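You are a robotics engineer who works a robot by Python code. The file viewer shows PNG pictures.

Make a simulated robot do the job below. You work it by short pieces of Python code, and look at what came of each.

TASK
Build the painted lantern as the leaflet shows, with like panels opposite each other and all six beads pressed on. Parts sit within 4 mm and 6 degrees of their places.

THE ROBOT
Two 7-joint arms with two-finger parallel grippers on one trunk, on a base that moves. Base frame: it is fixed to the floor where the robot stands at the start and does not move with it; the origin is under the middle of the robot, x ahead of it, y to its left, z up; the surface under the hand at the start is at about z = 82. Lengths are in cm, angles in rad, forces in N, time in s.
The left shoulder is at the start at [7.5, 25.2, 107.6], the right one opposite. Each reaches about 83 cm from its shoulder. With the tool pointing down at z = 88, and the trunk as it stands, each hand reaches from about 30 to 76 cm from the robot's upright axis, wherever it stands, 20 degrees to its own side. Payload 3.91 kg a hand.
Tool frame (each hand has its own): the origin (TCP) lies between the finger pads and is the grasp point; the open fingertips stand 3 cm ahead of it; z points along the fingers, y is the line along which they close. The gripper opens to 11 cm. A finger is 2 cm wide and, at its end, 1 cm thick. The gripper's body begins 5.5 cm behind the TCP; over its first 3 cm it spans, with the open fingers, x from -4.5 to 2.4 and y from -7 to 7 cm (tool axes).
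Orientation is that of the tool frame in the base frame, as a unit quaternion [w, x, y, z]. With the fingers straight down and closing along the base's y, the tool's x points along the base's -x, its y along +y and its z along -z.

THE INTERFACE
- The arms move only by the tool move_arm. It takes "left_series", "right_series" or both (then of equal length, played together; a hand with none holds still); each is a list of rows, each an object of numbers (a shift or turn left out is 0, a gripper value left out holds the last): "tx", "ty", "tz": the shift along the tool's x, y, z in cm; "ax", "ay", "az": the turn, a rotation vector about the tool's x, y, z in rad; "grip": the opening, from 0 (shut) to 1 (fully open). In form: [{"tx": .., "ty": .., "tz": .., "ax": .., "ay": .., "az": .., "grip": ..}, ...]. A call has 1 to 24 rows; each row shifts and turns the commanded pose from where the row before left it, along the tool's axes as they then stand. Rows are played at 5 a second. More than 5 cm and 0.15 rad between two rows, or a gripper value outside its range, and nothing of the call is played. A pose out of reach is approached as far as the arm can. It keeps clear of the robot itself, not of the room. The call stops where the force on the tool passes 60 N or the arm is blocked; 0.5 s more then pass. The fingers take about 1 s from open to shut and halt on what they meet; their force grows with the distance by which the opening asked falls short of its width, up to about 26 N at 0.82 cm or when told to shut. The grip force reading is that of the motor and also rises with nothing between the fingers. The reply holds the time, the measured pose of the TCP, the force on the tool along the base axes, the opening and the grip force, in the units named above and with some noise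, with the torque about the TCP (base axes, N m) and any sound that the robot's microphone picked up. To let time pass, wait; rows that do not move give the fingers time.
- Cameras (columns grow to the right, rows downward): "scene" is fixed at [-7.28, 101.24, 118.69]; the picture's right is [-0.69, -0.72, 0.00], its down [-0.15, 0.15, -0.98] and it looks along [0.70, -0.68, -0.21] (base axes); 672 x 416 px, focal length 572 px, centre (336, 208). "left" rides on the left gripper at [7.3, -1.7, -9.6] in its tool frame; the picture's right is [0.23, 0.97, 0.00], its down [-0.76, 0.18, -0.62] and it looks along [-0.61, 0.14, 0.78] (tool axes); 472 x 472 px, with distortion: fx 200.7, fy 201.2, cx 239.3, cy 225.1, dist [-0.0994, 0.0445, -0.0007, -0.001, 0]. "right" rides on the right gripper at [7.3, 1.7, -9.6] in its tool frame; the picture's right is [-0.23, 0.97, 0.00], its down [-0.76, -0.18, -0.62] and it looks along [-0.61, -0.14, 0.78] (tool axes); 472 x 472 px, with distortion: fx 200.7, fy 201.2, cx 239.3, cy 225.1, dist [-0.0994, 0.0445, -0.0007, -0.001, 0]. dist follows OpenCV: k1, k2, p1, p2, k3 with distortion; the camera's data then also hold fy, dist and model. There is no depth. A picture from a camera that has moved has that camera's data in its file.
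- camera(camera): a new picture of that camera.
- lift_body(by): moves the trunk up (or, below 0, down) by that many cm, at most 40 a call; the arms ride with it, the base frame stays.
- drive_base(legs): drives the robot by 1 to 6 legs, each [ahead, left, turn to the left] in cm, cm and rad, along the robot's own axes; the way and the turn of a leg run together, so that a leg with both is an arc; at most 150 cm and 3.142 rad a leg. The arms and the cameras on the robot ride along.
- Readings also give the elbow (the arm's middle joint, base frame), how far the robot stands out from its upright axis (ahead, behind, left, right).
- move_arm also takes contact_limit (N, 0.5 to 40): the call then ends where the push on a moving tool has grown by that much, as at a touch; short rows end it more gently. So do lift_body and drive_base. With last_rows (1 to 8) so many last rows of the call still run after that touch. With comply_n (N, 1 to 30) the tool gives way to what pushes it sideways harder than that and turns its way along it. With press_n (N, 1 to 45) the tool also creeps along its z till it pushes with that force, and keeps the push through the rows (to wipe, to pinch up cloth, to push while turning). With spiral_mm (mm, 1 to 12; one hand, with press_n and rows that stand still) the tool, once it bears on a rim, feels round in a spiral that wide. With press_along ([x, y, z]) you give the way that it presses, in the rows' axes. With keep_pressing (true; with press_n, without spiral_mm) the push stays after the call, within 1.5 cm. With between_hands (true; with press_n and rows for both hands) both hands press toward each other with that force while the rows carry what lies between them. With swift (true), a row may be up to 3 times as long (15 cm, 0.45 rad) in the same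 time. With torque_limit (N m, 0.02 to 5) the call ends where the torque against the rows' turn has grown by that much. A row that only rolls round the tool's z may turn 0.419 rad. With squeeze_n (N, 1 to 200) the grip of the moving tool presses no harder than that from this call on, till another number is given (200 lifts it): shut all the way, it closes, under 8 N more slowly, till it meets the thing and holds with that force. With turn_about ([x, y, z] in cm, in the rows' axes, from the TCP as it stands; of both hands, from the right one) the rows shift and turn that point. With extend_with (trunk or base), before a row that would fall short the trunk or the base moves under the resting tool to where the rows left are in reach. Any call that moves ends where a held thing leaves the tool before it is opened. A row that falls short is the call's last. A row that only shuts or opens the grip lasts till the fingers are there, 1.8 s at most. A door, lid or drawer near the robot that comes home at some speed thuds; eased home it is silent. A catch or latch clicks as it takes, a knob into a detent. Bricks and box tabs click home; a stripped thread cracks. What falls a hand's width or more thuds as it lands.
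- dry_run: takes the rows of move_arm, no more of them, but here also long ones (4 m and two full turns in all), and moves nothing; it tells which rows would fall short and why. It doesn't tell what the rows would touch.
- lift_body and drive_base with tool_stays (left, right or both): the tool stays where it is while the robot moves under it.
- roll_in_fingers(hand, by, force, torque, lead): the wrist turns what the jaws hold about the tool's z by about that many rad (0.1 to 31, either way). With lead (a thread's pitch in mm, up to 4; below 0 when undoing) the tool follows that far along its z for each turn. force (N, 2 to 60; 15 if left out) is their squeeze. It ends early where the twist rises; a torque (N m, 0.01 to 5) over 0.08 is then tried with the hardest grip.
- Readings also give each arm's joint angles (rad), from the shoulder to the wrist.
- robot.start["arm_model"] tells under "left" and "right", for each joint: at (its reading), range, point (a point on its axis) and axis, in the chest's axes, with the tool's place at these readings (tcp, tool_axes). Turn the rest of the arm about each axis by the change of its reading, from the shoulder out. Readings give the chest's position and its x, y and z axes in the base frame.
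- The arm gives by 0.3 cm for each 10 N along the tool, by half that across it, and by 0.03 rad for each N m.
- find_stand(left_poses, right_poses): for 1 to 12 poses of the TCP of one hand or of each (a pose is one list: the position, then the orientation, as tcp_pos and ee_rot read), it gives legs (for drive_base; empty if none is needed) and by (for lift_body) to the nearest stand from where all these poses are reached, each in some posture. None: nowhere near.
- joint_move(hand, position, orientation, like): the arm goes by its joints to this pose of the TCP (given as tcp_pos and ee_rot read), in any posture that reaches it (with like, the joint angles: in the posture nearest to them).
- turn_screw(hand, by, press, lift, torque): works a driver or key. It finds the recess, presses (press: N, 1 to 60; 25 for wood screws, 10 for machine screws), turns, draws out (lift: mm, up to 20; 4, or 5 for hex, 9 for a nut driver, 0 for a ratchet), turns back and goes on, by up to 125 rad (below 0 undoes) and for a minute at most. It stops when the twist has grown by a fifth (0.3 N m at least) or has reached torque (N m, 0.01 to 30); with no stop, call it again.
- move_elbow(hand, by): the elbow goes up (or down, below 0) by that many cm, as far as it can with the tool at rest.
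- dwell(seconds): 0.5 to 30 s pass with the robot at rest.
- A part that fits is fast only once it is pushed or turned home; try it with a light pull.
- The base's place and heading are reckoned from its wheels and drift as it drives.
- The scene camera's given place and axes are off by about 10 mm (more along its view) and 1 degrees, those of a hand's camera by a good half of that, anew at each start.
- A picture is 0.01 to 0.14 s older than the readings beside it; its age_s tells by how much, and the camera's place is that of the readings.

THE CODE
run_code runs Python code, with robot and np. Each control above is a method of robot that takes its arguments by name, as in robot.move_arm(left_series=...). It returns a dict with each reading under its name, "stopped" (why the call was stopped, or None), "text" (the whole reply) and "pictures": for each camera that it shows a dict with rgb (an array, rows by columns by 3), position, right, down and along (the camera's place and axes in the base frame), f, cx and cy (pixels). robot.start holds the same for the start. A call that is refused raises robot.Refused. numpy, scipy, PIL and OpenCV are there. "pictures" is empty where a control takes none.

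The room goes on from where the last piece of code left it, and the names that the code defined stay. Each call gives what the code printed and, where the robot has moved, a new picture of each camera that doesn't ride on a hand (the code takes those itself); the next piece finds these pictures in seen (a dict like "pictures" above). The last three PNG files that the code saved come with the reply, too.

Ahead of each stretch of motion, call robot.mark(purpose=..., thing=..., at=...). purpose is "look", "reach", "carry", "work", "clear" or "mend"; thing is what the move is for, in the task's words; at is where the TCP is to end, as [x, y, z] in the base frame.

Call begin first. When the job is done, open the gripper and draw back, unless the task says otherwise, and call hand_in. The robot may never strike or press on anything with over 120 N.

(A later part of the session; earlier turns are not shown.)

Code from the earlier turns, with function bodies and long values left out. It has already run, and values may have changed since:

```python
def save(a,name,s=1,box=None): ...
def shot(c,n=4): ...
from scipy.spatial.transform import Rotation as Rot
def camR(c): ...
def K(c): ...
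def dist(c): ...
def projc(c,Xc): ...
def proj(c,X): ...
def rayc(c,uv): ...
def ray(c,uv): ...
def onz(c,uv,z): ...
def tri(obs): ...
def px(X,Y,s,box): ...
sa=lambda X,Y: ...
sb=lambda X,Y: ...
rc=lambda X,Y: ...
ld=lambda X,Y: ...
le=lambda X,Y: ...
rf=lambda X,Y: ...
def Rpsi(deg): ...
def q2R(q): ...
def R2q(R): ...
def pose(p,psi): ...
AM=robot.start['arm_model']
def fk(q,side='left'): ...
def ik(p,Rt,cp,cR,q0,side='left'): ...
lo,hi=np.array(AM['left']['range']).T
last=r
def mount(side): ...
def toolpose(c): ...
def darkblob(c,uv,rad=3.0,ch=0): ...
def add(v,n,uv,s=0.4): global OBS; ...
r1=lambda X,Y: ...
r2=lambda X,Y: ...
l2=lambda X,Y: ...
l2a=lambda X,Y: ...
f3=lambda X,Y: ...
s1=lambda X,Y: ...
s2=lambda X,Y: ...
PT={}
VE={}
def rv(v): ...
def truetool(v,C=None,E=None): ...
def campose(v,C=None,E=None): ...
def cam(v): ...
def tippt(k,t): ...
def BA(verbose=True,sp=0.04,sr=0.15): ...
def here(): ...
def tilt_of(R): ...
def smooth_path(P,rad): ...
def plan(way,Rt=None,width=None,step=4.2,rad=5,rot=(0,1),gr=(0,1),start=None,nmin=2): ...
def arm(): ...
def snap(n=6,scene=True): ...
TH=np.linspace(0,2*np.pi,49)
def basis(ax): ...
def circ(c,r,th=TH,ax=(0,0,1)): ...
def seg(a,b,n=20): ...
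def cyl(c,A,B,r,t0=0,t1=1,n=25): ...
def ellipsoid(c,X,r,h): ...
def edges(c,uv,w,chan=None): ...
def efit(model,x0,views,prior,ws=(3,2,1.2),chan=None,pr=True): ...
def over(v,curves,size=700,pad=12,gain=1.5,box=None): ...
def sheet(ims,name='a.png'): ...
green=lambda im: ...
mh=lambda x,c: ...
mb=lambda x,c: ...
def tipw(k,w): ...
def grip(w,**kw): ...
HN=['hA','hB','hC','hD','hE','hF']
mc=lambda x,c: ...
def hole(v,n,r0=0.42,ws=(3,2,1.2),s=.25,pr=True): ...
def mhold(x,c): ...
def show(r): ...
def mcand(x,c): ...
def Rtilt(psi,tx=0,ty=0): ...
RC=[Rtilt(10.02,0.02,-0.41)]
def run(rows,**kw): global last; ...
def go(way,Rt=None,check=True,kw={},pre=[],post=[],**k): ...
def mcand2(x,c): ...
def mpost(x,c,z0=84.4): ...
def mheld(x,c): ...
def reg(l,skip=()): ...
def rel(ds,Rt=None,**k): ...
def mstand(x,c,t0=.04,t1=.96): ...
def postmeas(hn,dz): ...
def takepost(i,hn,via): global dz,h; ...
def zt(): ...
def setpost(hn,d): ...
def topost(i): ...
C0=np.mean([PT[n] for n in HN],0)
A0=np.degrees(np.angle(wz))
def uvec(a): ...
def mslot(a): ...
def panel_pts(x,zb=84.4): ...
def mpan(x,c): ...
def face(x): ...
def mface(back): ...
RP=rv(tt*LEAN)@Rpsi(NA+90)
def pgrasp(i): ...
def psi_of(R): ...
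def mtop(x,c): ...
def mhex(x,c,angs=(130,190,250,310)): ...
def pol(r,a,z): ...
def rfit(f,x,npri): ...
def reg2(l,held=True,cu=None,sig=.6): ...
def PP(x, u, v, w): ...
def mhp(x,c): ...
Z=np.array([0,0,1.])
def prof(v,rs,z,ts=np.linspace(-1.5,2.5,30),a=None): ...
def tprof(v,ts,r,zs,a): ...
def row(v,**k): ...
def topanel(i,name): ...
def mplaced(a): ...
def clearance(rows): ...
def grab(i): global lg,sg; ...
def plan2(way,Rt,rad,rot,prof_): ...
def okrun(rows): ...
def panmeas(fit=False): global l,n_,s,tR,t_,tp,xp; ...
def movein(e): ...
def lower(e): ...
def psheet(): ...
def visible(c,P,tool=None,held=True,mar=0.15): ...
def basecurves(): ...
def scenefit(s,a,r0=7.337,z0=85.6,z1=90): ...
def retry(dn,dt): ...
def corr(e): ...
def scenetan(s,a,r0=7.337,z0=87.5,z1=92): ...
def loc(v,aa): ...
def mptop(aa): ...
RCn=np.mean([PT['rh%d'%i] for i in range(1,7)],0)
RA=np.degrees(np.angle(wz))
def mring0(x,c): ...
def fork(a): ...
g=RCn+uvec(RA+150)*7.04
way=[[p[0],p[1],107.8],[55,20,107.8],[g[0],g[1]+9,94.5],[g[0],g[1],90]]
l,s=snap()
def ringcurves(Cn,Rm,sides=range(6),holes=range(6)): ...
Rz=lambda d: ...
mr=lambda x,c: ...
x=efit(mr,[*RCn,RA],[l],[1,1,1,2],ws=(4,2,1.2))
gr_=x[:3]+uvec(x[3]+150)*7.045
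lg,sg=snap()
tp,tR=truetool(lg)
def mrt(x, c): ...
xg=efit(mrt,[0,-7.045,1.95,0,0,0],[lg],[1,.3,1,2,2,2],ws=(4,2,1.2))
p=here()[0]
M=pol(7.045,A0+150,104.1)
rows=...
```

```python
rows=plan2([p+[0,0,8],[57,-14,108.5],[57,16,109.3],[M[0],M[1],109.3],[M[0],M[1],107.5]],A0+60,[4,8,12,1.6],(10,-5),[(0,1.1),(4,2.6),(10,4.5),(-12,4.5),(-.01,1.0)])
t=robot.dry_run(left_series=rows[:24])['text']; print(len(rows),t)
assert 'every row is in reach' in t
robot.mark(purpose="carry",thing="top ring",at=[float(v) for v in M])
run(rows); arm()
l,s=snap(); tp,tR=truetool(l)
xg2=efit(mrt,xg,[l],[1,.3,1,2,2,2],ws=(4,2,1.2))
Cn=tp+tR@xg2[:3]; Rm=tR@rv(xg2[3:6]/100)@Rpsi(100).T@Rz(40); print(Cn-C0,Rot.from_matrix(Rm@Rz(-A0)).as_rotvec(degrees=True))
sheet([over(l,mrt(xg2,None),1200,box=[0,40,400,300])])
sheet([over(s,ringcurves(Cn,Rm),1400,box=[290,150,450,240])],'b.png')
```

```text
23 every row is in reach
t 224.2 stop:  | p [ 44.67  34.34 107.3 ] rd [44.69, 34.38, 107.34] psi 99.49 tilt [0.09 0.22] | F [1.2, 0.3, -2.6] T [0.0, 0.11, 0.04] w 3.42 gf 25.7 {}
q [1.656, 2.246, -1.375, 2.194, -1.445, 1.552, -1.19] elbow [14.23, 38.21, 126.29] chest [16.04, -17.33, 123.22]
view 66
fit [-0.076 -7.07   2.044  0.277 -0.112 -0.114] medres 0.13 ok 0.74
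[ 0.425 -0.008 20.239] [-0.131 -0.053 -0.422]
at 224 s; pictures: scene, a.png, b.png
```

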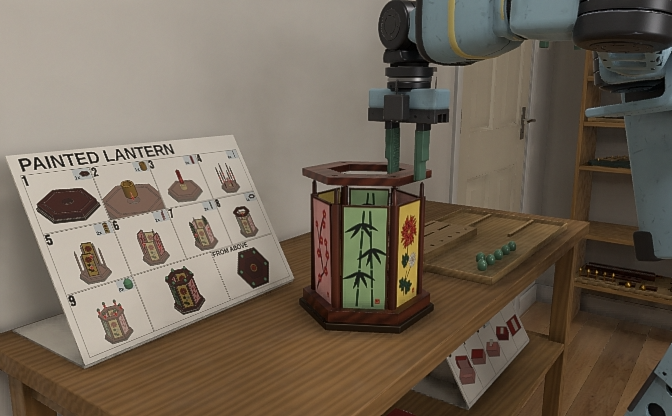

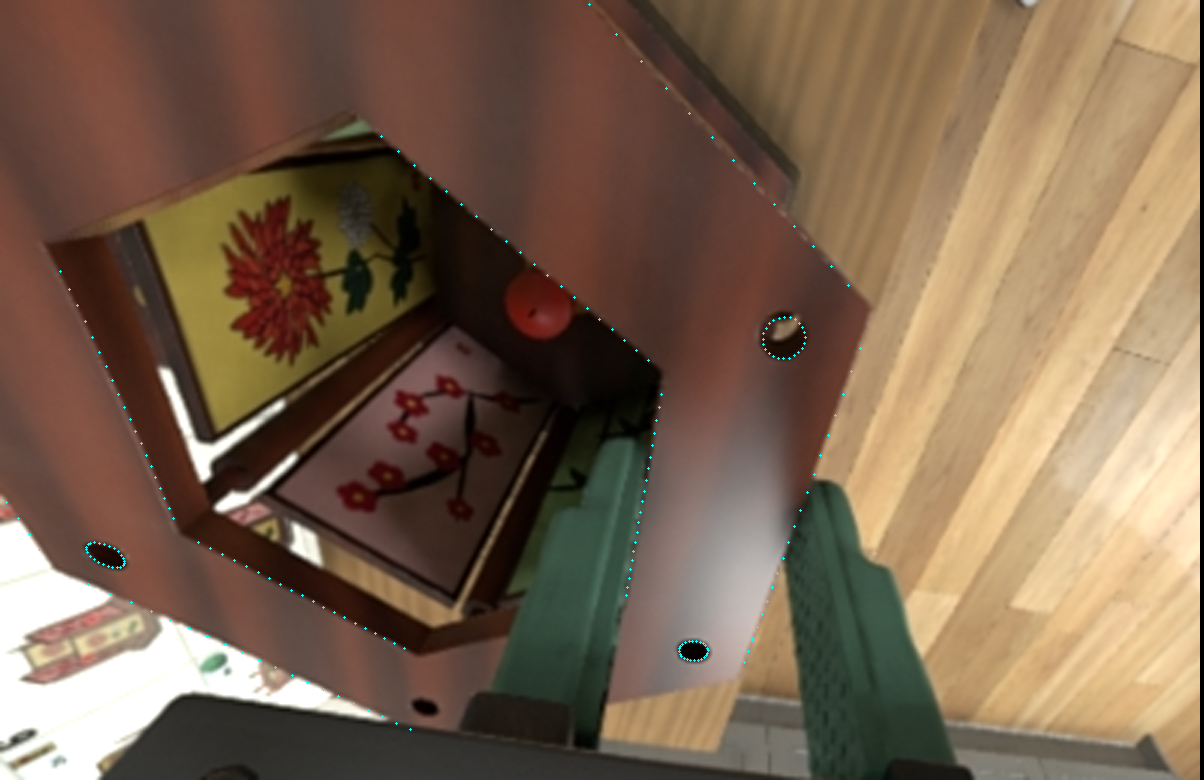

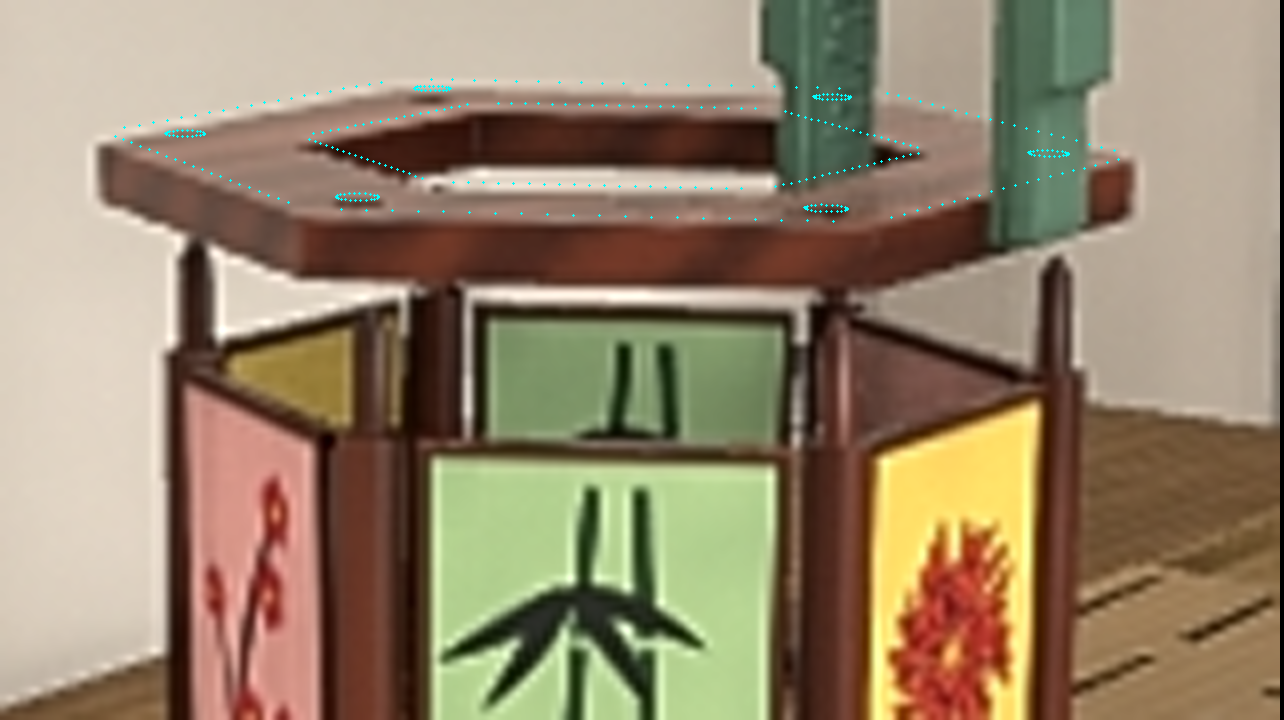

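```python
ct=efit(mc,[*C0[:2],93.2,1.17],['L61','L54','L44','L32'],[1,1,.5,.05],ws=(3,1.5))
pl=lambda x,c,angs=(190,250):[seg(pol(x[0],A0-40+q,82.9)-uvec(A0+50+q)*4.5,pol(x[0],A0-40+q,82.9)+uvec(A0+50+q)*4.5) for q in angs]
xpl=efit(lambda x,c:pl(x,c,(250,)),[9.6],['L32'],[1],ws=(2,1.2))
cuL=[circ(ct[:3],ct[3],np.radians(np.linspace(-10,170,30))),mslot(A0-30)([7.337,0,.272,3.455],None)[1],mslot(A0+30)([7.337,0,.272,3.455],None)[1],mhex([9.03],None,[A0+210])[0]]+pl(xpl,None,(250,))
def ringS(Cn,Rm):
    cu=[]
    for k in (0,3): V=Cn+Rm@uvec(60*k)*8.76/.866; cu.append(seg(V-Z*.2,V-Z*1.0,14))
    for k in (1,2): V=Cn+Rm@uvec(60*k)*8.76/.866; cu.append(seg(V-Z*.2,V-Z*1.0,6))
    for k in (3,4,5): cu.append(ringcurves(Cn,Rm,[k],[])[0])
    cu.append(ringcurves(Cn-1.2*Z,Rm,[0],[])[0]); cu.append(ringcurves(Cn-1.2*Z,Rm,[1],[])[0])
    return cu
def ringpose(e):
    tp,tR=truetool(l,None,{l:e}); return tp+tR@xg2[:3],tR@rv(xg2[3:6]/100)@Rpsi(100).T@Rz(40)
def ringreg():
    e=np.zeros(6); VE[l]=e; cs=cam(s)
    for w in(2.2,1.5,1.1):
        c=cam(l); EL=[edges(c,proj(c,q),w) for q in cuL]; ES=[edges(cs,proj(cs,q),w) for q in ringS(*ringpose(e))]
        def f(x):
            p,R=campose(l,None,{l:x})
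            return np.concatenate([((projc(c,(q-p)@R)-a)*nr).sum(1)*ok/.6 for q,(a,nr,ok) in zip(cuL,EL)]+[((proj(cs,q)-a)*nr).sum(1)*ok/.8 for q,(a,nr,ok) in zip(ringS(*ringpose(x)),ES)]+[x/[.08,.08,.08,.15,.15,.15]])
        e=rfit(f,e,6).x; VE[l]=e
    Cn,Rm=ringpose(e); w=Rot.from_matrix(Rm@Rz(-A0)).as_rotvec(degrees=True); print(e,Cn-C0,w); return Cn,Rm,w
Cn,Rm,w=ringreg()
tips=[PT[n]+Z*18.1 for n in HN]
sheet([over(l,cuL,700,gain=2.5),over(s,ringS(Cn,Rm)+tips,850)])
```

```text
fit [51.246 35.61  93.233  1.195] medres 0.12 ok 0.99
fit [9.671] medres 0.10 ok 1.00
[-0.058  0.054 -0.133  0.087  0.349  0.053] [ 0.358  0.051 20.082] [-0.082  0.147 -0.391]
at 224 s; pictures: a.png
```

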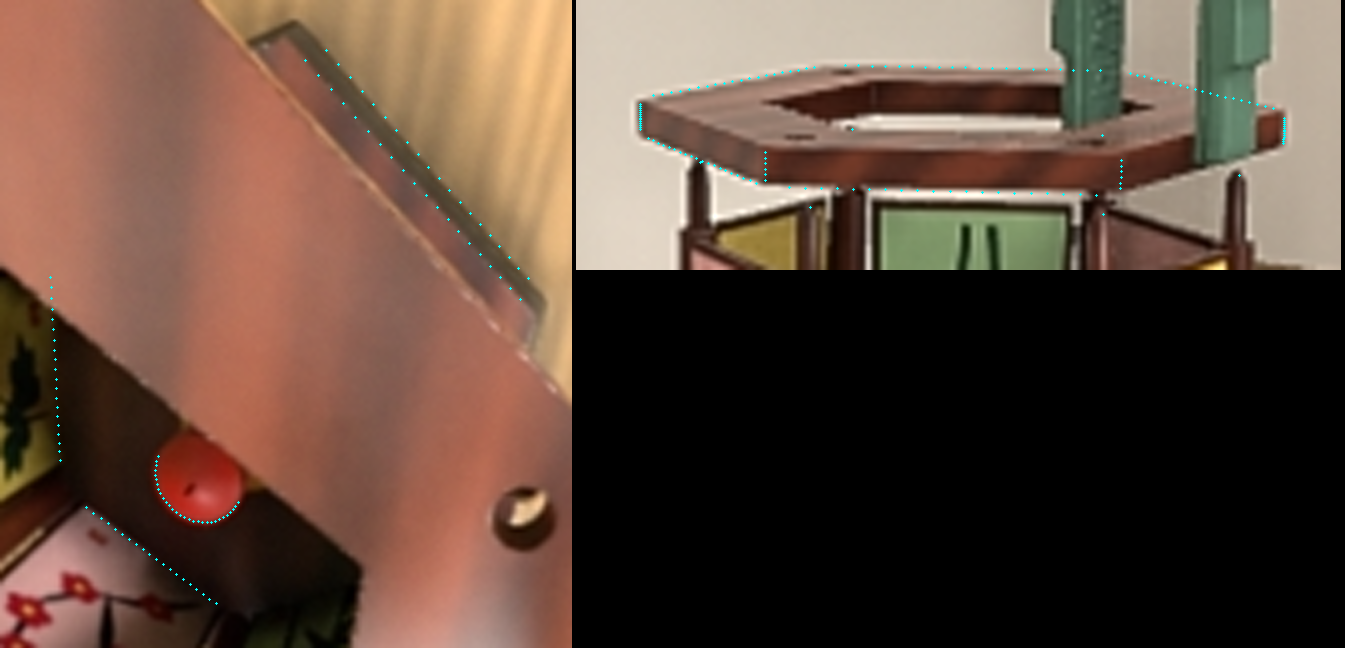

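```python
run([row([-.18,-.05,-.1],az=-float(np.radians(.2))),row([-.17,-.05,-.15],az=-float(np.radians(.2)))])
l,s=snap(); Cn,Rm,w=ringreg()
d=(C0-Cn)*[1,1,0]; assert np.linalg.norm(d)<.25
run([row(d-.15*Z),row(-.2*Z)]+[row(-.3*Z)]*9,contact_limit=5)
l,s=snap(); Cn,Rm,w=ringreg()
sheet([over(l,[],700,box=[0,40,400,300]),over(s,ringS(Cn,Rm)+tips,850)])
```

```text
t 224.9 stop:  | p [ 44.31  34.26 107.03] rd [44.35, 34.23, 107.09] psi 100.06 tilt [0.3  0.19] | F [-0.4, -0.3, -1.5] T [0.01, 0.12, 0.04] w 3.42 gf 25.9 {}
view 67
[-0.03   0.047 -0.081 -0.075  0.207  0.045] [ 0.016  0.028 19.853] [-0.14   0.275  0.179]
t 227.9 stop: stopped in row 11 (left hand): the force on the tool changed by as much as was asked; the commanded pose now lies on the row's line, as far along as the tool go | p [ 44.2   34.26 104.36] rd [44.22, 34.36, 104.44] psi 100.06 tilt [-0.17  0.03] | F [-0.6, 0.9, -0.3] T [-0.03, 0.01, 0.03] w 3.42 gf 26.4 {}
view 68
[ 0.019  0.068 -0.241 -0.215  0.045  0.006] [-0.026  0.056 17.087] [-0.06  -0.287  0.158]
at 228 s; pictures: scene, a.png
```

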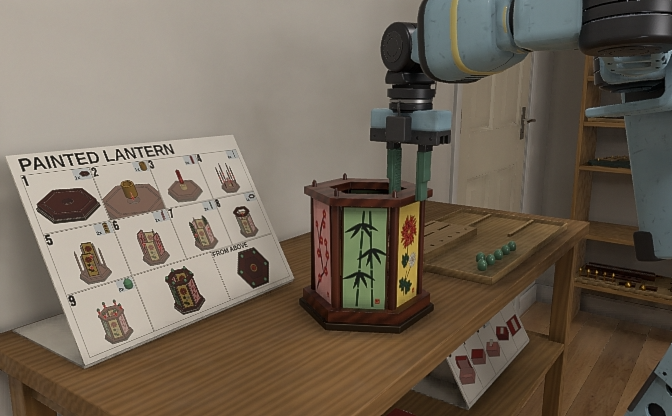

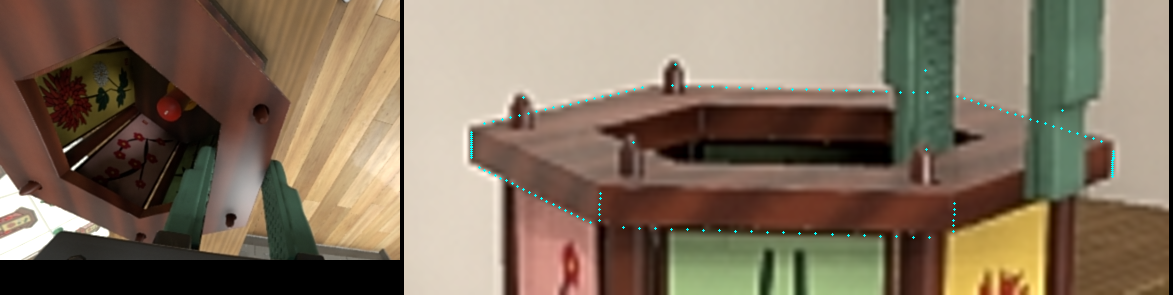

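```python
cp=np.array(last['chest position']); cR=np.array(last['chest axes']).T
AXS=[np.array(a_)/np.linalg.norm(a_) for a_ in AM['left']['axis']]; PTS=np.array(AM['left']['point']); AT=np.array(AM['left']['at'])
def fkJ(q):
    R=cR.copy(); t=cp.copy(); P=[];A=[]
    for i in range(7):
        P.append(R@PTS[i]+t); A.append(R@AXS[i]); Ri=rv(AXS[i]*(q[i]-AT[i])); t=R@(PTS[i]-Ri@PTS[i])+t; R=R@Ri
    x=R@np.array(AM['left']['tcp'])+t; P=np.array(P);A=np.array(A)
    return x,R@np.array(AM['left']['tool_axes']).T,P,np.r_[np.cross(A,x-P).T/100,A.T]
def sim(q,way,psi,k=0,qref=None,rot=(.1,.9)):
    q=np.array(q,float); x0,R0_,_,_=fkJ(q); P,s_=smooth_path([x0]+list(way),4); Rt=Rpsi(psi) if np.isscalar(psi) else psi
    w=Rot.from_matrix(Rt@R0_.T).as_rotvec(); out=[]
    for u in np.linspace(0,1,60):
        pn=np.array([np.interp(u*s_[-1],s_,P[:,j]) for j in range(3)]); Rn=rv(w*np.clip((u-rot[0])/(rot[1]-rot[0]),0,1))@R0_
        for it in range(2):
            x,R,Pj,J=fkJ(q); Ji=np.linalg.pinv(J); q=q+Ji@np.r_[(pn-x)/100,Rot.from_matrix(Rn@R.T).as_rotvec()]
            if k and it==0: q=q+k/60*(np.eye(7)-Ji@J)@(qref(q))
        out.append(fkJ(q)[2])
    return q,np.array(out)
DATA=[([2.265,0.834,-1.74,1.719,-1.267,1.677,-2.264],[[54.3,5.6,108],[54.3,5.7,94]],10,[1.936,1.272,-2.033,2.313,-1.803,1.285,-1.644]),
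([1.977,1.998,-2.005,1.943,-1.738,1.307,-2.204],[[51.3,35.7,97],[54.4,-10.9,100],[54.4,-10.9,95.2]],10,[1.862,0.719,-1.876,2.155,-1.721,1.325,-1.255]),
([1.862,0.719,-1.876,2.155,-1.721,1.325,-1.255],[[51,10,98],[51,35.7,96.6]],40,[2.016,2.04,-1.88,1.983,-1.7,1.463,-2.224]),
([1.358,1.787,-1.244,1.695,-1.485,1.419,-1.22],[[58.4,36.9,109.5],[74.6,-10.6,109],[74.4,-10.6,104.9]],RP,[1.74,0.571,-1.365,1.346,-1.627,1.723,-0.377]),
([1.618,2.309,-1.538,2.258,-1.536,1.374,-1.192],[[44,34.4,109.5],[71,7.5,109],[70.9,7.5,104.8]],RP,[1.552,1.038,-1.133,1.66,-1.646,1.798,-0.548]),
([1.384,1.986,-1.288,1.71,-1.41,1.415,-0.358],[[53.9,42.6,107.8],[55,20,107.8],[56.9,-20,94.5],[56.6,-29.1,90.2]],100,[1.382,0.175,-1.405,1.552,-2.021,1.635,0.187]),
([1.382,0.175,-1.405,1.552,-2.021,1.635,0.187],[[57,-14,108.5],[57,16,109.3],[44.67,34.3,107.3]],100,[1.656,2.246,-1.375,2.194,-1.445,1.552,-1.19])]
for k in(0,.3):
    for q0,way,psi,q1 in DATA:
        q,o=sim(q0,way,psi,k,lambda q:(lo+hi)/2-q); print(k,(q-q1).round(2),o[-1,3].round(1),fkJ(q1)[2][3].round(1))
for i in(1,2,3,4,5,6):
    b=PT['b%d'%i]
    for psi in(10,70):
        q,o=sim(last['left_joint angles'],[[44,34,109],[55,15,108],[b[0],b[1],91],[b[0],b[1],86]],psi); print(i,psi,q.round(2),o[-1,3].round(1))
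```

```text
0 [ 0.   -0.   -0.01 -0.01 -0.   -0.01  0.  ] [ 44.3  33.3 122.6] [ 44.3  33.3 122.6]
0 [ 0.01 -0.   -0.02 -0.    0.   -0.02 -0.01] [ 55.4  18.8 122.7] [ 55.4  18.7 122.5]
0 [-0.04 -0.01  0.01 -0.    0.   -0.03  0.01] [ 20.7  39.6 120.1] [ 20.5  39.6 119.5]
0 [-0.13 -0.04  0.21 -0.01 -0.15  0.12 -0.02] [ 56.6  13.1 117.2] [ 56.8  14.  120.5]
0 [ 0.    0.   -0.02 -0.01  0.   -0.01 -0.01] [ 49.5  28.1 118.5] [ 49.5  28.1 118.5]
0 [-0.  0.  0. -0.  0. -0. -0.] [ 54.2   1.7 108.5] [ 54.2   1.6 108.6]
0 [-0.22  0.03  0.08  0.    0.07 -0.15 -0.01] [ 14.3  37.3 131. ] [ 13.9  38.  126.6]
0.3 [-0.28  0.02  0.31 -0.01 -0.03  0.08 -0.02] [ 43.5  33.7 120.1] [ 44.3  33.3 122.6]
0.3 [-0.25  0.03  0.28 -0.   -0.09  0.19 -0.05] [ 54.4  19.9 116.7] [ 55.4  18.7 122.5]
0.3 [-0.43 -0.04  0.24 -0.    0.1  -0.21  0.02] [ 22.   39.8 125.2] [ 20.5  39.6 119.5]
0.3 [-0.16 -0.05  0.26 -0.01 -0.18  0.14 -0.02] [ 56.6  12.8 116.5] [ 56.8  14.  120.5]
0.3 [-0.15 -0.04  0.2  -0.01 -0.08  0.09 -0.02] [ 49.6  27.3 115.9] [ 49.5  28.1 118.5]
0.3 [-0.04 -0.01  0.05 -0.   -0.04  0.04 -0.02] [ 53.7   1.6 107.5] [ 54.2   1.6 108.6]
0.3 [-0.27  0.04  0.1   0.    0.08 -0.19 -0.02] [ 14.5  37.1 131.9] [ 13.9  38.  126.6]
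1 10 [ 1.22  1.28 -1.61  2.38 -2.17  1.28 -1.52] [ 41.9  34.  115.4]
1 70 [ 1.2   1.28 -1.59  2.38 -2.17  1.28 -0.47] [ 41.8  34.  115.3]
2 10 [ 1.24  1.13 -1.59  2.34 -2.16  1.36 -1.43] [ 45.2  30.8 113.1]
2 70 [ 1.21  1.13 -1.57  2.34 -2.16  1.37 -0.39] [ 45.   30.9 112.8]
3 10 [ 1.26  0.98 -1.59  2.29 -2.14  1.42 -1.35] [ 48.1  27.1 111.2]
3 70 [ 1.24  0.98 -1.56  2.29 -2.14  1.43 -0.31] [ 47.8  27.1 110.9]
4 10 [ 1.29  0.84 -1.59  2.21 -2.12  1.46 -1.3 ] [ 50.4  23.1 110. ]
4 70 [ 1.27  0.84 -1.56  2.21 -2.12  1.48 -0.26] [ 50.1  23.1 109.5]
5 10 [ 1.32  0.72 -1.59  2.13 -2.09  1.48 -1.26] [ 52.   19.5 109.2]
5 70 [ 1.29  0.72 -1.56  2.13 -2.1   1.5  -0.23] [ 51.7  19.6 108.7]
6 10 [ 1.25  1.13 -1.58  2.29 -2.11  1.34 -1.49] [ 45.3  30.8 113.4]
6 70 [ 1.23  1.13 -1.55  2.29 -2.12  1.35 -0.45] [ 45.2  30.8 113.2]
at 228 s; pictures: none, as the robot has not moved
```

```python
def armclear(o):
    m=99
    for P in o:
        for A_,B_,r_ in((P[1],P[3],5.5),(P[3],P[3],7.3),(P[3],P[4],6.5),(P[4],P[5],6.5)):
            Q=seg(A_,B_,8); d=np.hypot(np.maximum(np.linalg.norm(Q[:,:2]-C0[:2],axis=1)-10.1,0),np.maximum(Q[:,2]-104.6,0))-r_; m=min(m,d.min())
    return round(m,1)
def elbow_to(q,z):
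    q=np.array(q,float); x0,R0_,P,_=fkJ(q); sg=np.sign(z-P[3,2])
    for i in range(400):
        x,R,P,J=fkJ(q); Ji=np.linalg.pinv(J); q=q+Ji@np.r_[(x0-x)/100,Rot.from_matrix(R0_@R.T).as_rotvec()]
        if sg*(P[3,2]-z)>=0: break
        n=np.linalg.svd(J)[2][-1]; q=q+.01*n*np.sign((fkJ(q+.001*n)[2][3,2]-fkJ(q)[2][3,2])*sg)
    return q
ORDER=[(1,'hD',40),(2,'hC',10),(6,'hE',40),(3,'hB',40),(4,'hF',55),(5,'hA',40)]
MID=[55.5,12,108]
q,o=sim(last['left_joint angles'],[[44.2,34.3,108.5],[55.5,22,108.5],[54,6,103]],40); print(q,o[-1,3],armclear(o))
q=elbow_to(q,124); print(q)
first=True
for i,hn,psi in ORDER:
    b=PT['b%d'%i]; h=PT[hn]
    q,o=sim(q,([] if first else [[*h0[:2],109.3],[54.5,19,109.3]])+[[b[0]+2,b[1],95],[b[0],b[1],90],[b[0],b[1],86]],psi); first=False
    print('pick',i,q.round(2),o[-1,3].round(1),armclear(o),np.linalg.norm(o[:,5]-o[:,1],axis=1).min().round(1))
    q,o=sim(q,[[b[0],b[1],89],[b[0]+3,b[1]+1,96],[54.5,17,109.5],[h[0],h[1],109.5],[h[0],h[1],105.5]],40); h0=h
    print('  set',hn,q.round(2),o[-1,3].round(1),armclear(o),np.linalg.norm(o[:,5]-o[:,1],axis=1).min().round(1))
b=PT['b1']
sheet([over('S66',[circ([b[0],b[1],82.62],.6),ellipsoid(cam('S66'),b,.98,1.15)],700,pad=6),over('L3',[circ([*PT['b4'][:2],82.62],.6),ellipsoid(cam('L3'),PT['b4'],.98,1.15)],700,pad=8,gain=2.5)]); print(b)
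```

```text
[ 1.571  1.339 -1.309  2.372 -1.61   1.616 -1.161] [ 42.383  34.564 120.71 ] 8.8
[ 2.031  1.341 -1.81   2.372 -1.575  1.505 -1.159]
pick 1 [ 1.64  1.25 -2.08  2.38 -2.15  1.16 -0.91] [ 44.3  33.  118.7] 2.0 27.0
  set hD [ 2.13  1.85 -1.72  1.64 -1.64  1.71 -2.39] [ 27.1  39.7 120.5] 2.0 27.4
pick 2 [ 1.65  1.08 -2.06  2.34 -2.12  1.19 -1.32] [ 48.3  29.3 117.9] 3.1 27.7
  set hC [ 2.18  2.08 -1.67  1.77 -1.69  1.8  -2.5 ] [ 19.9  39.3 117.9] 3.1 28.3
pick 6 [ 1.68  1.08 -2.06  2.29 -2.07  1.16 -0.86] [ 48.4  29.3 118.5] 3.4 29.2
  set hE [ 2.17  1.78 -1.78  1.84 -1.61  1.7  -2.12] [ 29.3  39.5 120.8] 3.4 29.8
pick 3 [ 1.67  0.92 -2.05  2.29 -2.08  1.2  -0.69] [ 51.8  24.9 117.6] 5.2 28.4
  set hB [ 2.24  2.29 -1.65  2.1  -1.69  1.91 -2.38] [ 14.   37.3 114.7] 5.2 28.9
pick 4 [ 1.69  0.76 -2.04  2.21 -2.02  1.19 -0.36] [ 54.3  20.4 117.6] 6.8 29.0
  set hF [ 2.24  1.92 -1.81  2.17 -1.6   1.77 -1.92] [ 25.1  39.7 118.6] 6.8 29.5
pick 5 [ 1.71  0.64 -2.04  2.13 -1.97  1.18 -0.59] [ 55.8  16.5 117.8] 9.0 29.3
  set hA [ 2.3   2.21 -1.73  2.32 -1.63  1.91 -2.07] [ 16.6  38.  114.4] 9.0 29.8
[47.882  5.566 83.564]
at 228 s; pictures: a.png
```

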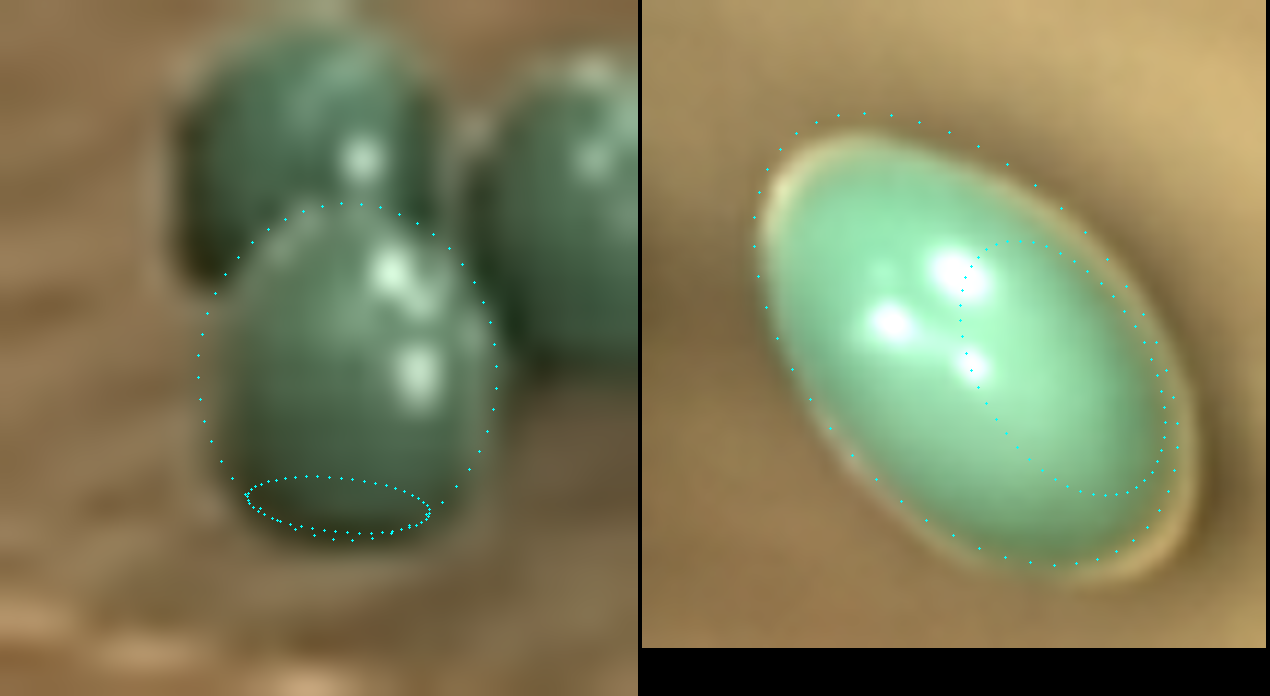

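```python
p=here()[0]; way=[[p[0],p[1],108.6],[55.5,21,108.5],[52,5.6,98]]
q,o=sim(last['left_joint angles'],way,40); print(q,o[-1,3],armclear(o),np.linalg.norm(o[:,5]-o[:,1],axis=1).min())
assert armclear(o)>3
robot.mark(purpose="clear",thing="top ring",at=[float(p[0]),float(p[1]),108.6])
run([dict(grip=3.9/11),dict(grip=4.8/11)])
b=PT['b1']; robot.mark(purpose="reach",thing="bead",at=[float(b[0]),float(b[1]),85.9])
go(way,40,width=3.4,gr=(.3,.9),rot=(.2,.95),rad=[1.5,6]); arm()
q0=np.array(last['left_joint angles']); z0=fkJ(q0)[2][3,2]
for by in(2,3,4,5):
    q=elbow_to(q0,z0+by); q2,o=sim(q,[[b[0],b[1],90],[b[0],b[1],86]],40); print(by,q.round(2),q2.round(2),o[-1,3].round(1),armclear(o))
l,s=snap()
sheet([over(s,ringS(Cn,Rm)+tips,1200,box=[290,150,450,340])])
```

```text
[ 1.472  1.343 -1.403  2.422 -1.764  1.509 -1.108] [ 41.999  34.693 119.472] 7.2 28.26062644925373
t 228.8 stop:  | p [ 44.2   34.27 104.36] rd [44.22, 34.37, 104.44] psi 100.08 tilt [-0.17  0.02] | F [0.4, -0.5, 0.2] T [0.0, 0.01, 0.0] w 4.81 gf 0.1 {'left_mean force': [-0.1, 0.03, 0.01]}
t 231.9 stop:  | p [51.94  5.66 98.15] rd [51.8, 5.55, 98.01] psi 39.85 tilt [0.26 0.06] | F [0.7, -0.5, 0.1] T [0.01, 0.0, 0.03] w 3.51 gf 0.0 {}
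q [1.468, 1.344, -1.396, 2.424, -1.758, 1.511, -1.11] elbow [41.8, 34.88, 119.42] chest [16.03, -17.35, 123.2]
2 [ 1.76  1.35 -1.71  2.42 -1.74  1.44 -1.1 ] [ 1.48  1.27 -1.9   2.38 -2.16  1.21 -0.94] [ 43.4  33.5 117.4] 1.3
3 [ 1.9   1.34 -1.86  2.42 -1.73  1.41 -1.09] [ 1.61  1.25 -2.05  2.38 -2.15  1.17 -0.92] [ 44.1  33.1 118.5] 1.9
4 [ 2.03  1.33 -2.    2.42 -1.72  1.37 -1.09] [ 1.73  1.23 -2.18  2.38 -2.15  1.13 -0.89] [ 44.9  32.6 119.6] 2.5
5 [ 2.14  1.31 -2.13  2.42 -1.71  1.34 -1.08] [ 1.82  1.2  -2.29  2.38 -2.15  1.09 -0.86] [ 45.7  32.1 120.6] 3.2
view 69
at 232 s; pictures: scene, a.png
```

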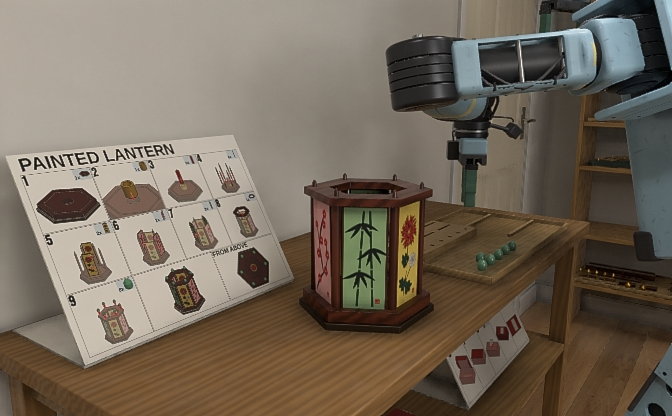

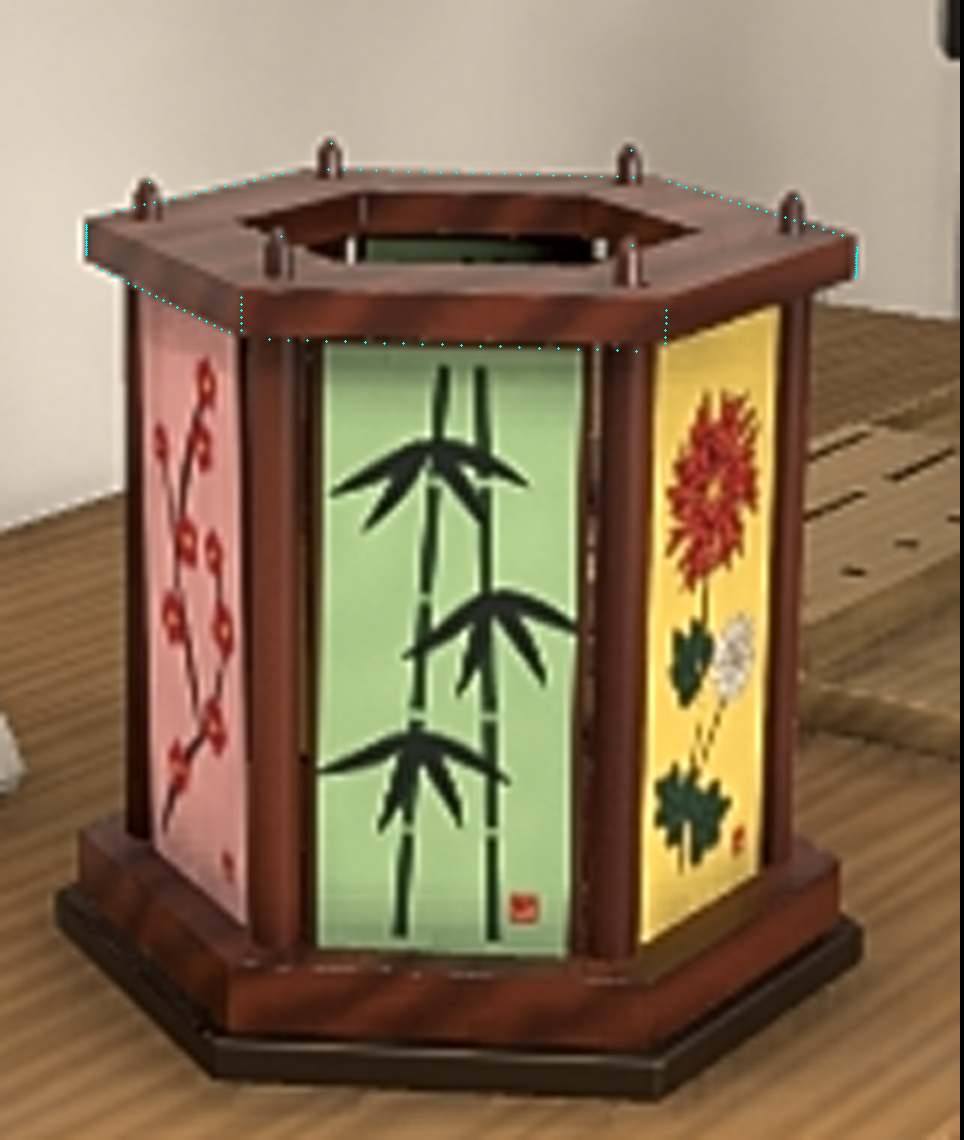

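```python
last=robot.move_elbow(hand='left',by=3.5); show(last); arm()
q2,o=sim(last['left_joint angles'],[[b[0],b[1],90],[b[0],b[1],86]],55); print(q2,o[-1,3],armclear(o)); assert armclear(o)>1.5
go([[b[0],b[1],91.5],[b[0],b[1],88.8]],55,width=3.2,step=3); arm()
l,s=snap(); tp,tR=truetool(l)
x=efit(mb,[*b,.97,1.1],[l],[1,1,.05,.05,.1]); print(tR.T@(x[:3]-tp))
sheet([over(l,mb(x,cam(l)),700,pad=60),over(s,mb(x,cam(s))+[tp+tR@[u,2.6,2.95] for u in(1,-1)],700,pad=20)])
```

```text
t 233.4 stop:  | p [51.96  5.68 98.15] rd [51.82, 5.57, 98.01] psi 39.91 tilt [0.29 0.08] | F [0.9, 1.3, -0.1] T [0.02, -0.01, 0.01] w 3.51 gf 0.1 {}
q [1.948, 1.333, -1.916, 2.423, -1.728, 1.396, -1.091] elbow [42.71, 34.44, 122.81] chest [16.02, -17.34, 123.22]
[ 1.647  1.245 -2.089  2.379 -2.154  1.16  -0.647] [ 44.368  32.965 118.767] 2.1
t 235.1 stop:  | p [47.76  5.4  88.59] rd [47.79, 5.47, 88.56] psi 54.61 tilt [0.13 0.2 ] | F [1.2, 0.2, 0.0] T [0.0, 0.0, -0.01] w 3.21 gf 0.0 {}
q [1.672, 1.283, -2.028, 2.435, -2.087, 1.222, -0.675] elbow [43.48, 33.79, 119.6] chest [16.01, -17.34, 123.23]
view 70
fit [47.822  5.534 83.563  0.984  1.02 ] medres 0.12 ok 0.94
[-0.169  0.023  5.026]
at 235 s; pictures: scene, a.png
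```

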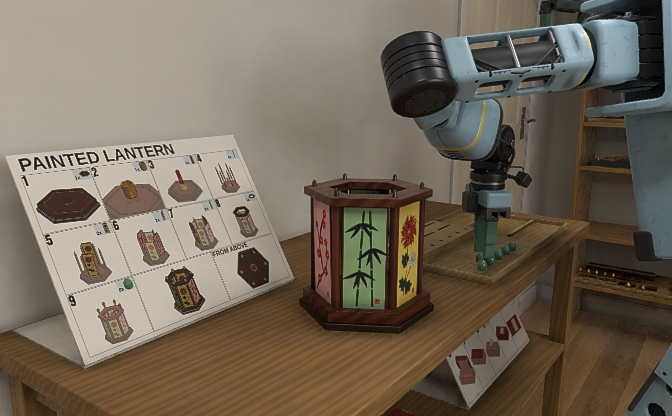

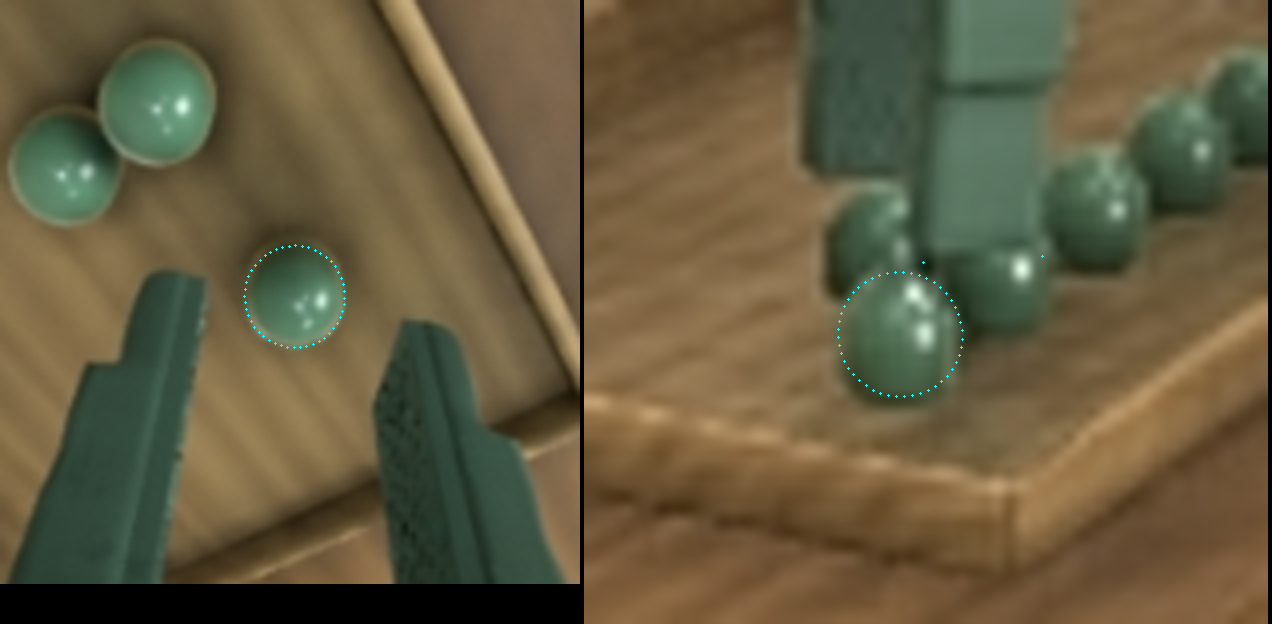

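```python
ZR=102.12
def takebead(i,hn):
    global l,s,tp,tR,h,xb,lg
    b=PT['b%d'%i]; tp,tR=truetool(l)
    x=efit(mb,[*b,.97,1.05],[l],[1,1,.001,.05,.1],ws=(4,2,1.2)); d=x[:3]-tp; assert np.abs(d[:2]).max()<.5 and efit.res<.25
    zz=85.82-zt()
    rel([[d[0],d[1],-.7],[d[0],d[1],zz]],step=1.1,rad=.3)
    grip(0,squeeze_n=26); assert 1.6<last['left_gripper_width']<2.1
    lg,_=snap(); p=here()[0]; h=PT[hn]
    way=[[p[0],p[1],90],[max(p[0]+1,52),p[1]+1,97],[55.5,17,109],[h[0],h[1],109],[h[0],h[1],107.4]]
    q,o=sim(last['left_joint angles'],way,40); print('armclear',armclear(o),q.round(2)); assert armclear(o)>1.4
    robot.mark(purpose="carry",thing="bead",at=[float(h[0]),float(h[1]),105.4])
    go(way,40,rot=(.15,.85),rad=[2.5,4,6,1.4]); arm()
    l,s=snap()
takebead(1,'hD')
tp,tR=truetool(l)
sheet([over(l,ringcurves(np.r_[C0[:2],ZR],Rz(A0)),800,box=[60,0,420,280]),over(s,[np.r_[h[:2],103.25],tp+tR@[0,0,3.27]],700,pad=18)])
```

```text
fit [47.826  5.535 83.564  0.986  1.002] medres 0.13 ok 0.94
t 236.2 stop:  | p [47.87  5.52 85.79] rd [47.94, 5.7, 85.89] psi 54.50 tilt [0.01 0.14] | F [-0.5, 0.3, 0.2] T [0.01, 0.0, -0.01] w 3.21 gf 0.0 {}
t 237.0 stop:  | p [47.87  5.53 85.79] rd [47.95, 5.71, 85.89] psi 54.51 tilt [0.01 0.14] | F [-1.0, 0.7, 0.1] T [-0.02, 0.0, 0.03] w 1.8 gf 26.2 {'left_mean force': [-0.26, -0.17, 0.11]}
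view 71
armclear 2.0 [ 2.16  1.84 -1.69  1.64 -1.64  1.77 -2.39]
t 240.7 stop:  | p [ 57.88  41.06 107.22] rd [57.89, 41.22, 107.31] psi 39.66 tilt [0.11 0.31] | F [-0.3, -0.1, -0.7] T [0.03, 0.02, 0.02] w 1.8 gf 25.8 {}
q [2.119, 1.831, -1.662, 1.627, -1.628, 1.758, -2.396] elbow [27.76, 39.85, 120.91] chest [16.05, -17.36, 123.18]
view 72
at 241 s; pictures: scene, a.png
```

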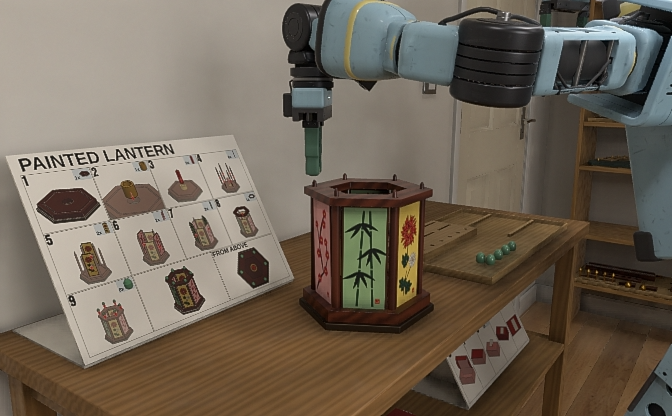

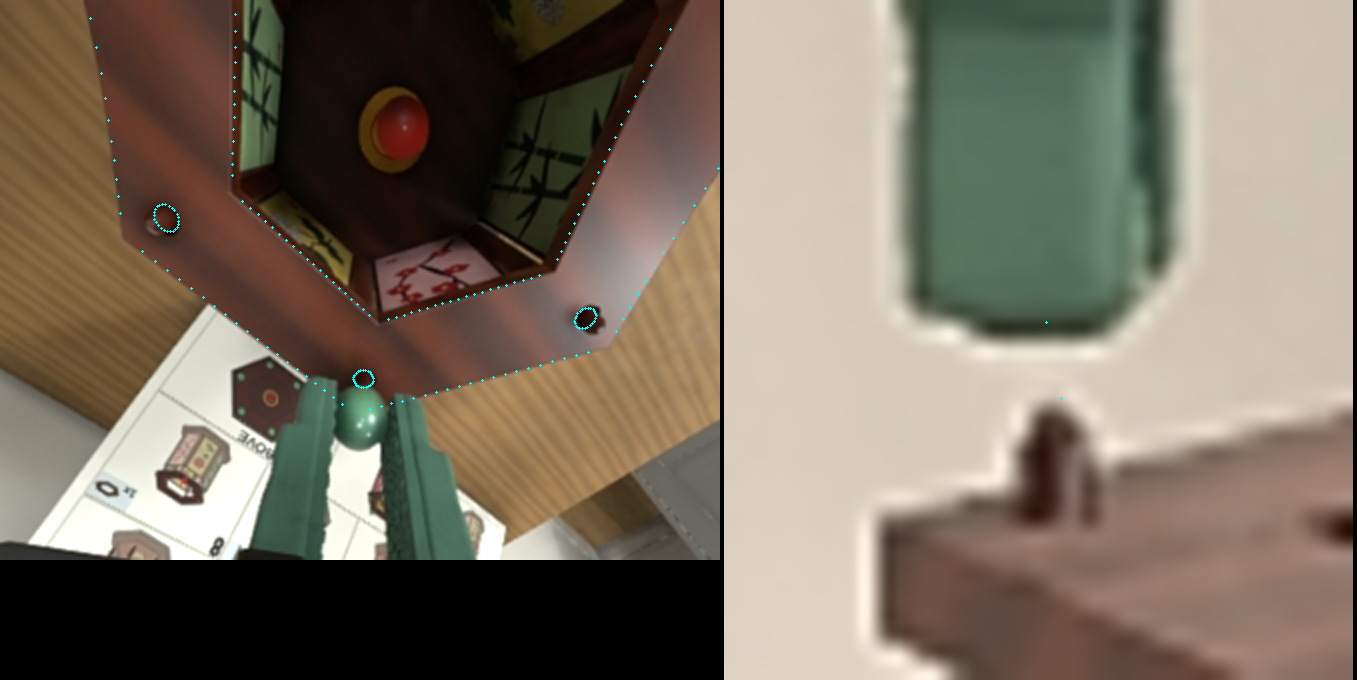

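```python
KH={'hD':0,'hC':1,'hB':2,'hA':3,'hF':4,'hE':5}; BEADS=[]
def ringvis(c,P,tool):
    ts=np.linspace(0,1,120)[1:]; D=c['position']-P; D=D*(1-1.5/np.linalg.norm(D,axis=1))[:,None]; Q=P[:,None]+ts[None,:,None]*D[:,None]
    L=(Q-tool[0])@tool[1]; w=last['left_gripper_width']/2
    hit=(np.abs(L[...,0])<1.25)&(np.abs(L[...,1])<w+1.7)&(L[...,2]<3.4)
    hit|=(L[...,0]<2.6)&(L[...,0]>-4.7)&(np.abs(L[...,1])<7)&(L[...,2]<-5.3)
    for n in HN: hit|=(np.linalg.norm(Q[...,:2]-PT[n][:2],axis=-1)<(1.15 if n in BEADS else .5))&(Q[...,2]<(104.5 if n in BEADS else 103.4))
    Pc=(P-c['position'])@camR(c)
    return ~hit.any(1)&(Pc[:,2]>.62*np.linalg.norm(Pc,axis=1))
def beadmeas(hn):
    global tp,tR
    c=cam(l); tp,tR=truetool(l); x0=np.array([*C0[:2],ZR,A0]); x=x0.copy(); m=lambda x:ringcurves(x[:3],Rz(x[3]),holes=())
    for w in(4,2,1.2):
        E=[edges(c,proj(c,q),w) for q in m(x)]; e,nr,ok=[np.concatenate([a[i] for a in E]) for i in range(3)]; ok=ok*ringvis(c,np.concatenate(m(x)),(tp,tR))
        r=rfit(lambda x:np.r_[((proj(c,np.concatenate(m(x)))-e)*nr).sum(1)*ok/.5,(x-x0)/[.2,.2,.12,.3]],x,4); x=r.x
    pin=x[:3]+uvec(x[3]+60*KH[hn])*8.47
    mbt=lambda y,c:[ellipsoid(c,tp+tR@y[:3],y[3],y[4])]
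    y=efit(mbt,[0,0,2.26,.98,1.02],[l],[.5,.1,.001,.02,.05],ws=(3,2,1.2),pr=False)
    bot=tp+tR@[y[0],0,3.3]; d=pin-bot
    print('ring',x-x0,'n',(ok>0).sum(),'med %.2f'%(np.median(np.abs(r.fun[:-4][ok>0]))*.5),'bead in tool',y[:2],'to go',d)
    beadmeas.im=[over(l,[np.concatenate(m(x))[ok>0],circ(pin,.38)]+mbt(y,c),800,box=[110,40,370,260]),over(s,[pin+Z*1.13,bot],600,pad=16)]
    return d
d=beadmeas('hD')
def setbead(d):
    run([row([d[0],d[1],min(d[2]+1.45,-.1)]),row(-.25*Z)]+[row(-.33*Z)]*4,contact_limit=5)
setbead(d)
l,s=snap(); d=beadmeas('hD'); sheet(beadmeas.im)
```

```text
ring [-0.03  -0.034  0.159  0.317] n 118 med 0.11 bead in tool [ 0.018 -0.016] to go [-0.234 -0.005 -1.641]
t 242.4 stop:  | p [ 57.51  41.29 105.71] rd [57.65, 41.08, 105.69] psi 39.70 tilt [0.  0.3] | F [-0.4, -0.5, 1.2] T [0.02, -0.03, -0.02] w 1.8 gf 25.6 {}
view 73
ring [-0.144  0.143  0.23   0.459] n 112 med 0.18 bead in tool [ 0.039 -0.015] to go [ 0.026 -0.034 -0.059]
at 242 s; pictures: scene, a.png
```

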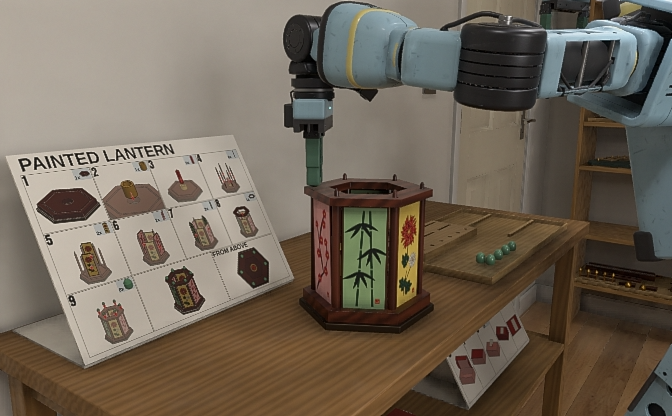

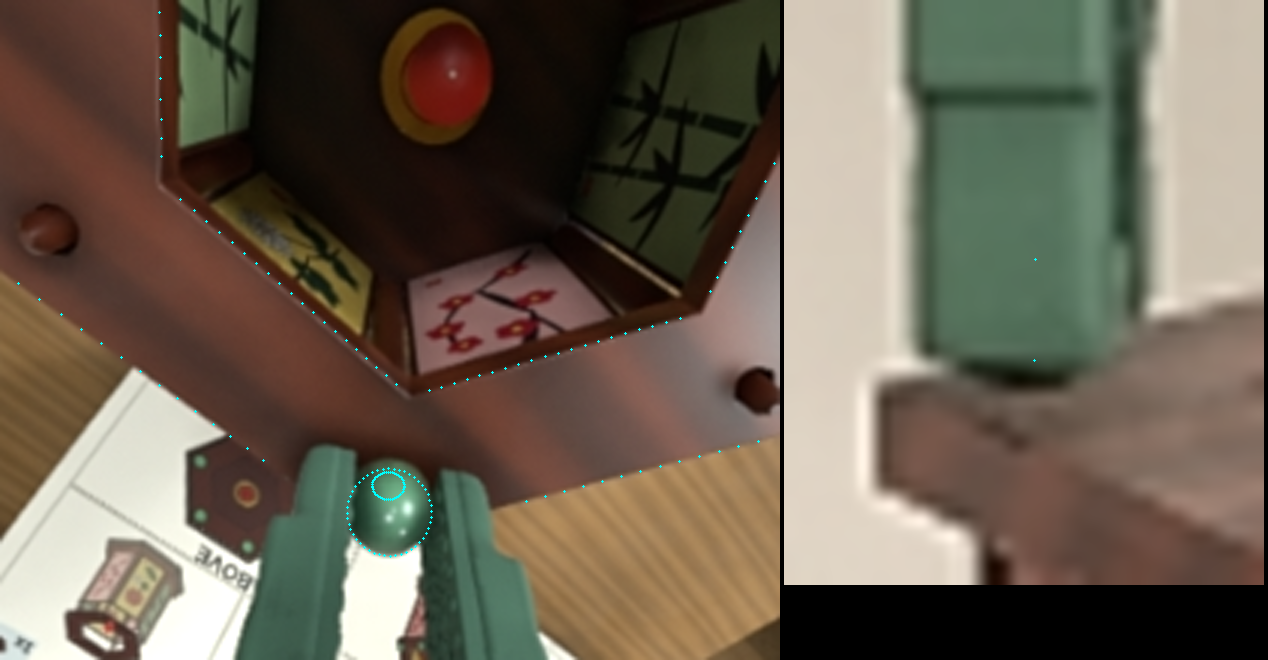

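```python
robot.mark(purpose="work",thing="bead",at=[float(h[0]),float(h[1]),105.4])
run([{}]*6,press_n=20); print(last['text'][-400:])
l,s=snap(); d=beadmeas('hD'); sheet(beadmeas.im)
```

```text
t 244.0 stop:  | p [ 57.68  41.07 105.27] rd [57.6, 40.94, 105.19] psi 39.67 tilt [-0.33  0.1 ] | F [0.3, 0.6, 16.4] T [0.03, 0.02, -0.06] w 1.82 gf 25.9 {'left_mean force': [0.18, 0.5, 14.16], 'heard': 'snap'}
 1.524, -1.234, 2.009, -1.813]
right_elbow: [38.57, -57.43, 134.6]
left joints allow a turn about the tool's z of: [0.524, -5.411]
trunk travel left (down, up): [-48.0, 3.4]
robot x, y, heading: [15.33, -17.09, -0.259]
stands out: [47.0, 28.0, 72.3, 40.7]
chest position: [15.96, -17.47, 123.19]
chest axes: [[0.9332, -0.2463, -0.2618], [0.2555, 0.9668, 0.0012], [0.2528, -0.068, 0.9651]]
heard: snap
view 74
ring [0.018 0.044 0.256 0.305] n 111 med 0.14 bead in tool [ 0.032 -0.032] to go [0.008 0.051 0.41 ]
at 244 s; pictures: scene, a.png
```

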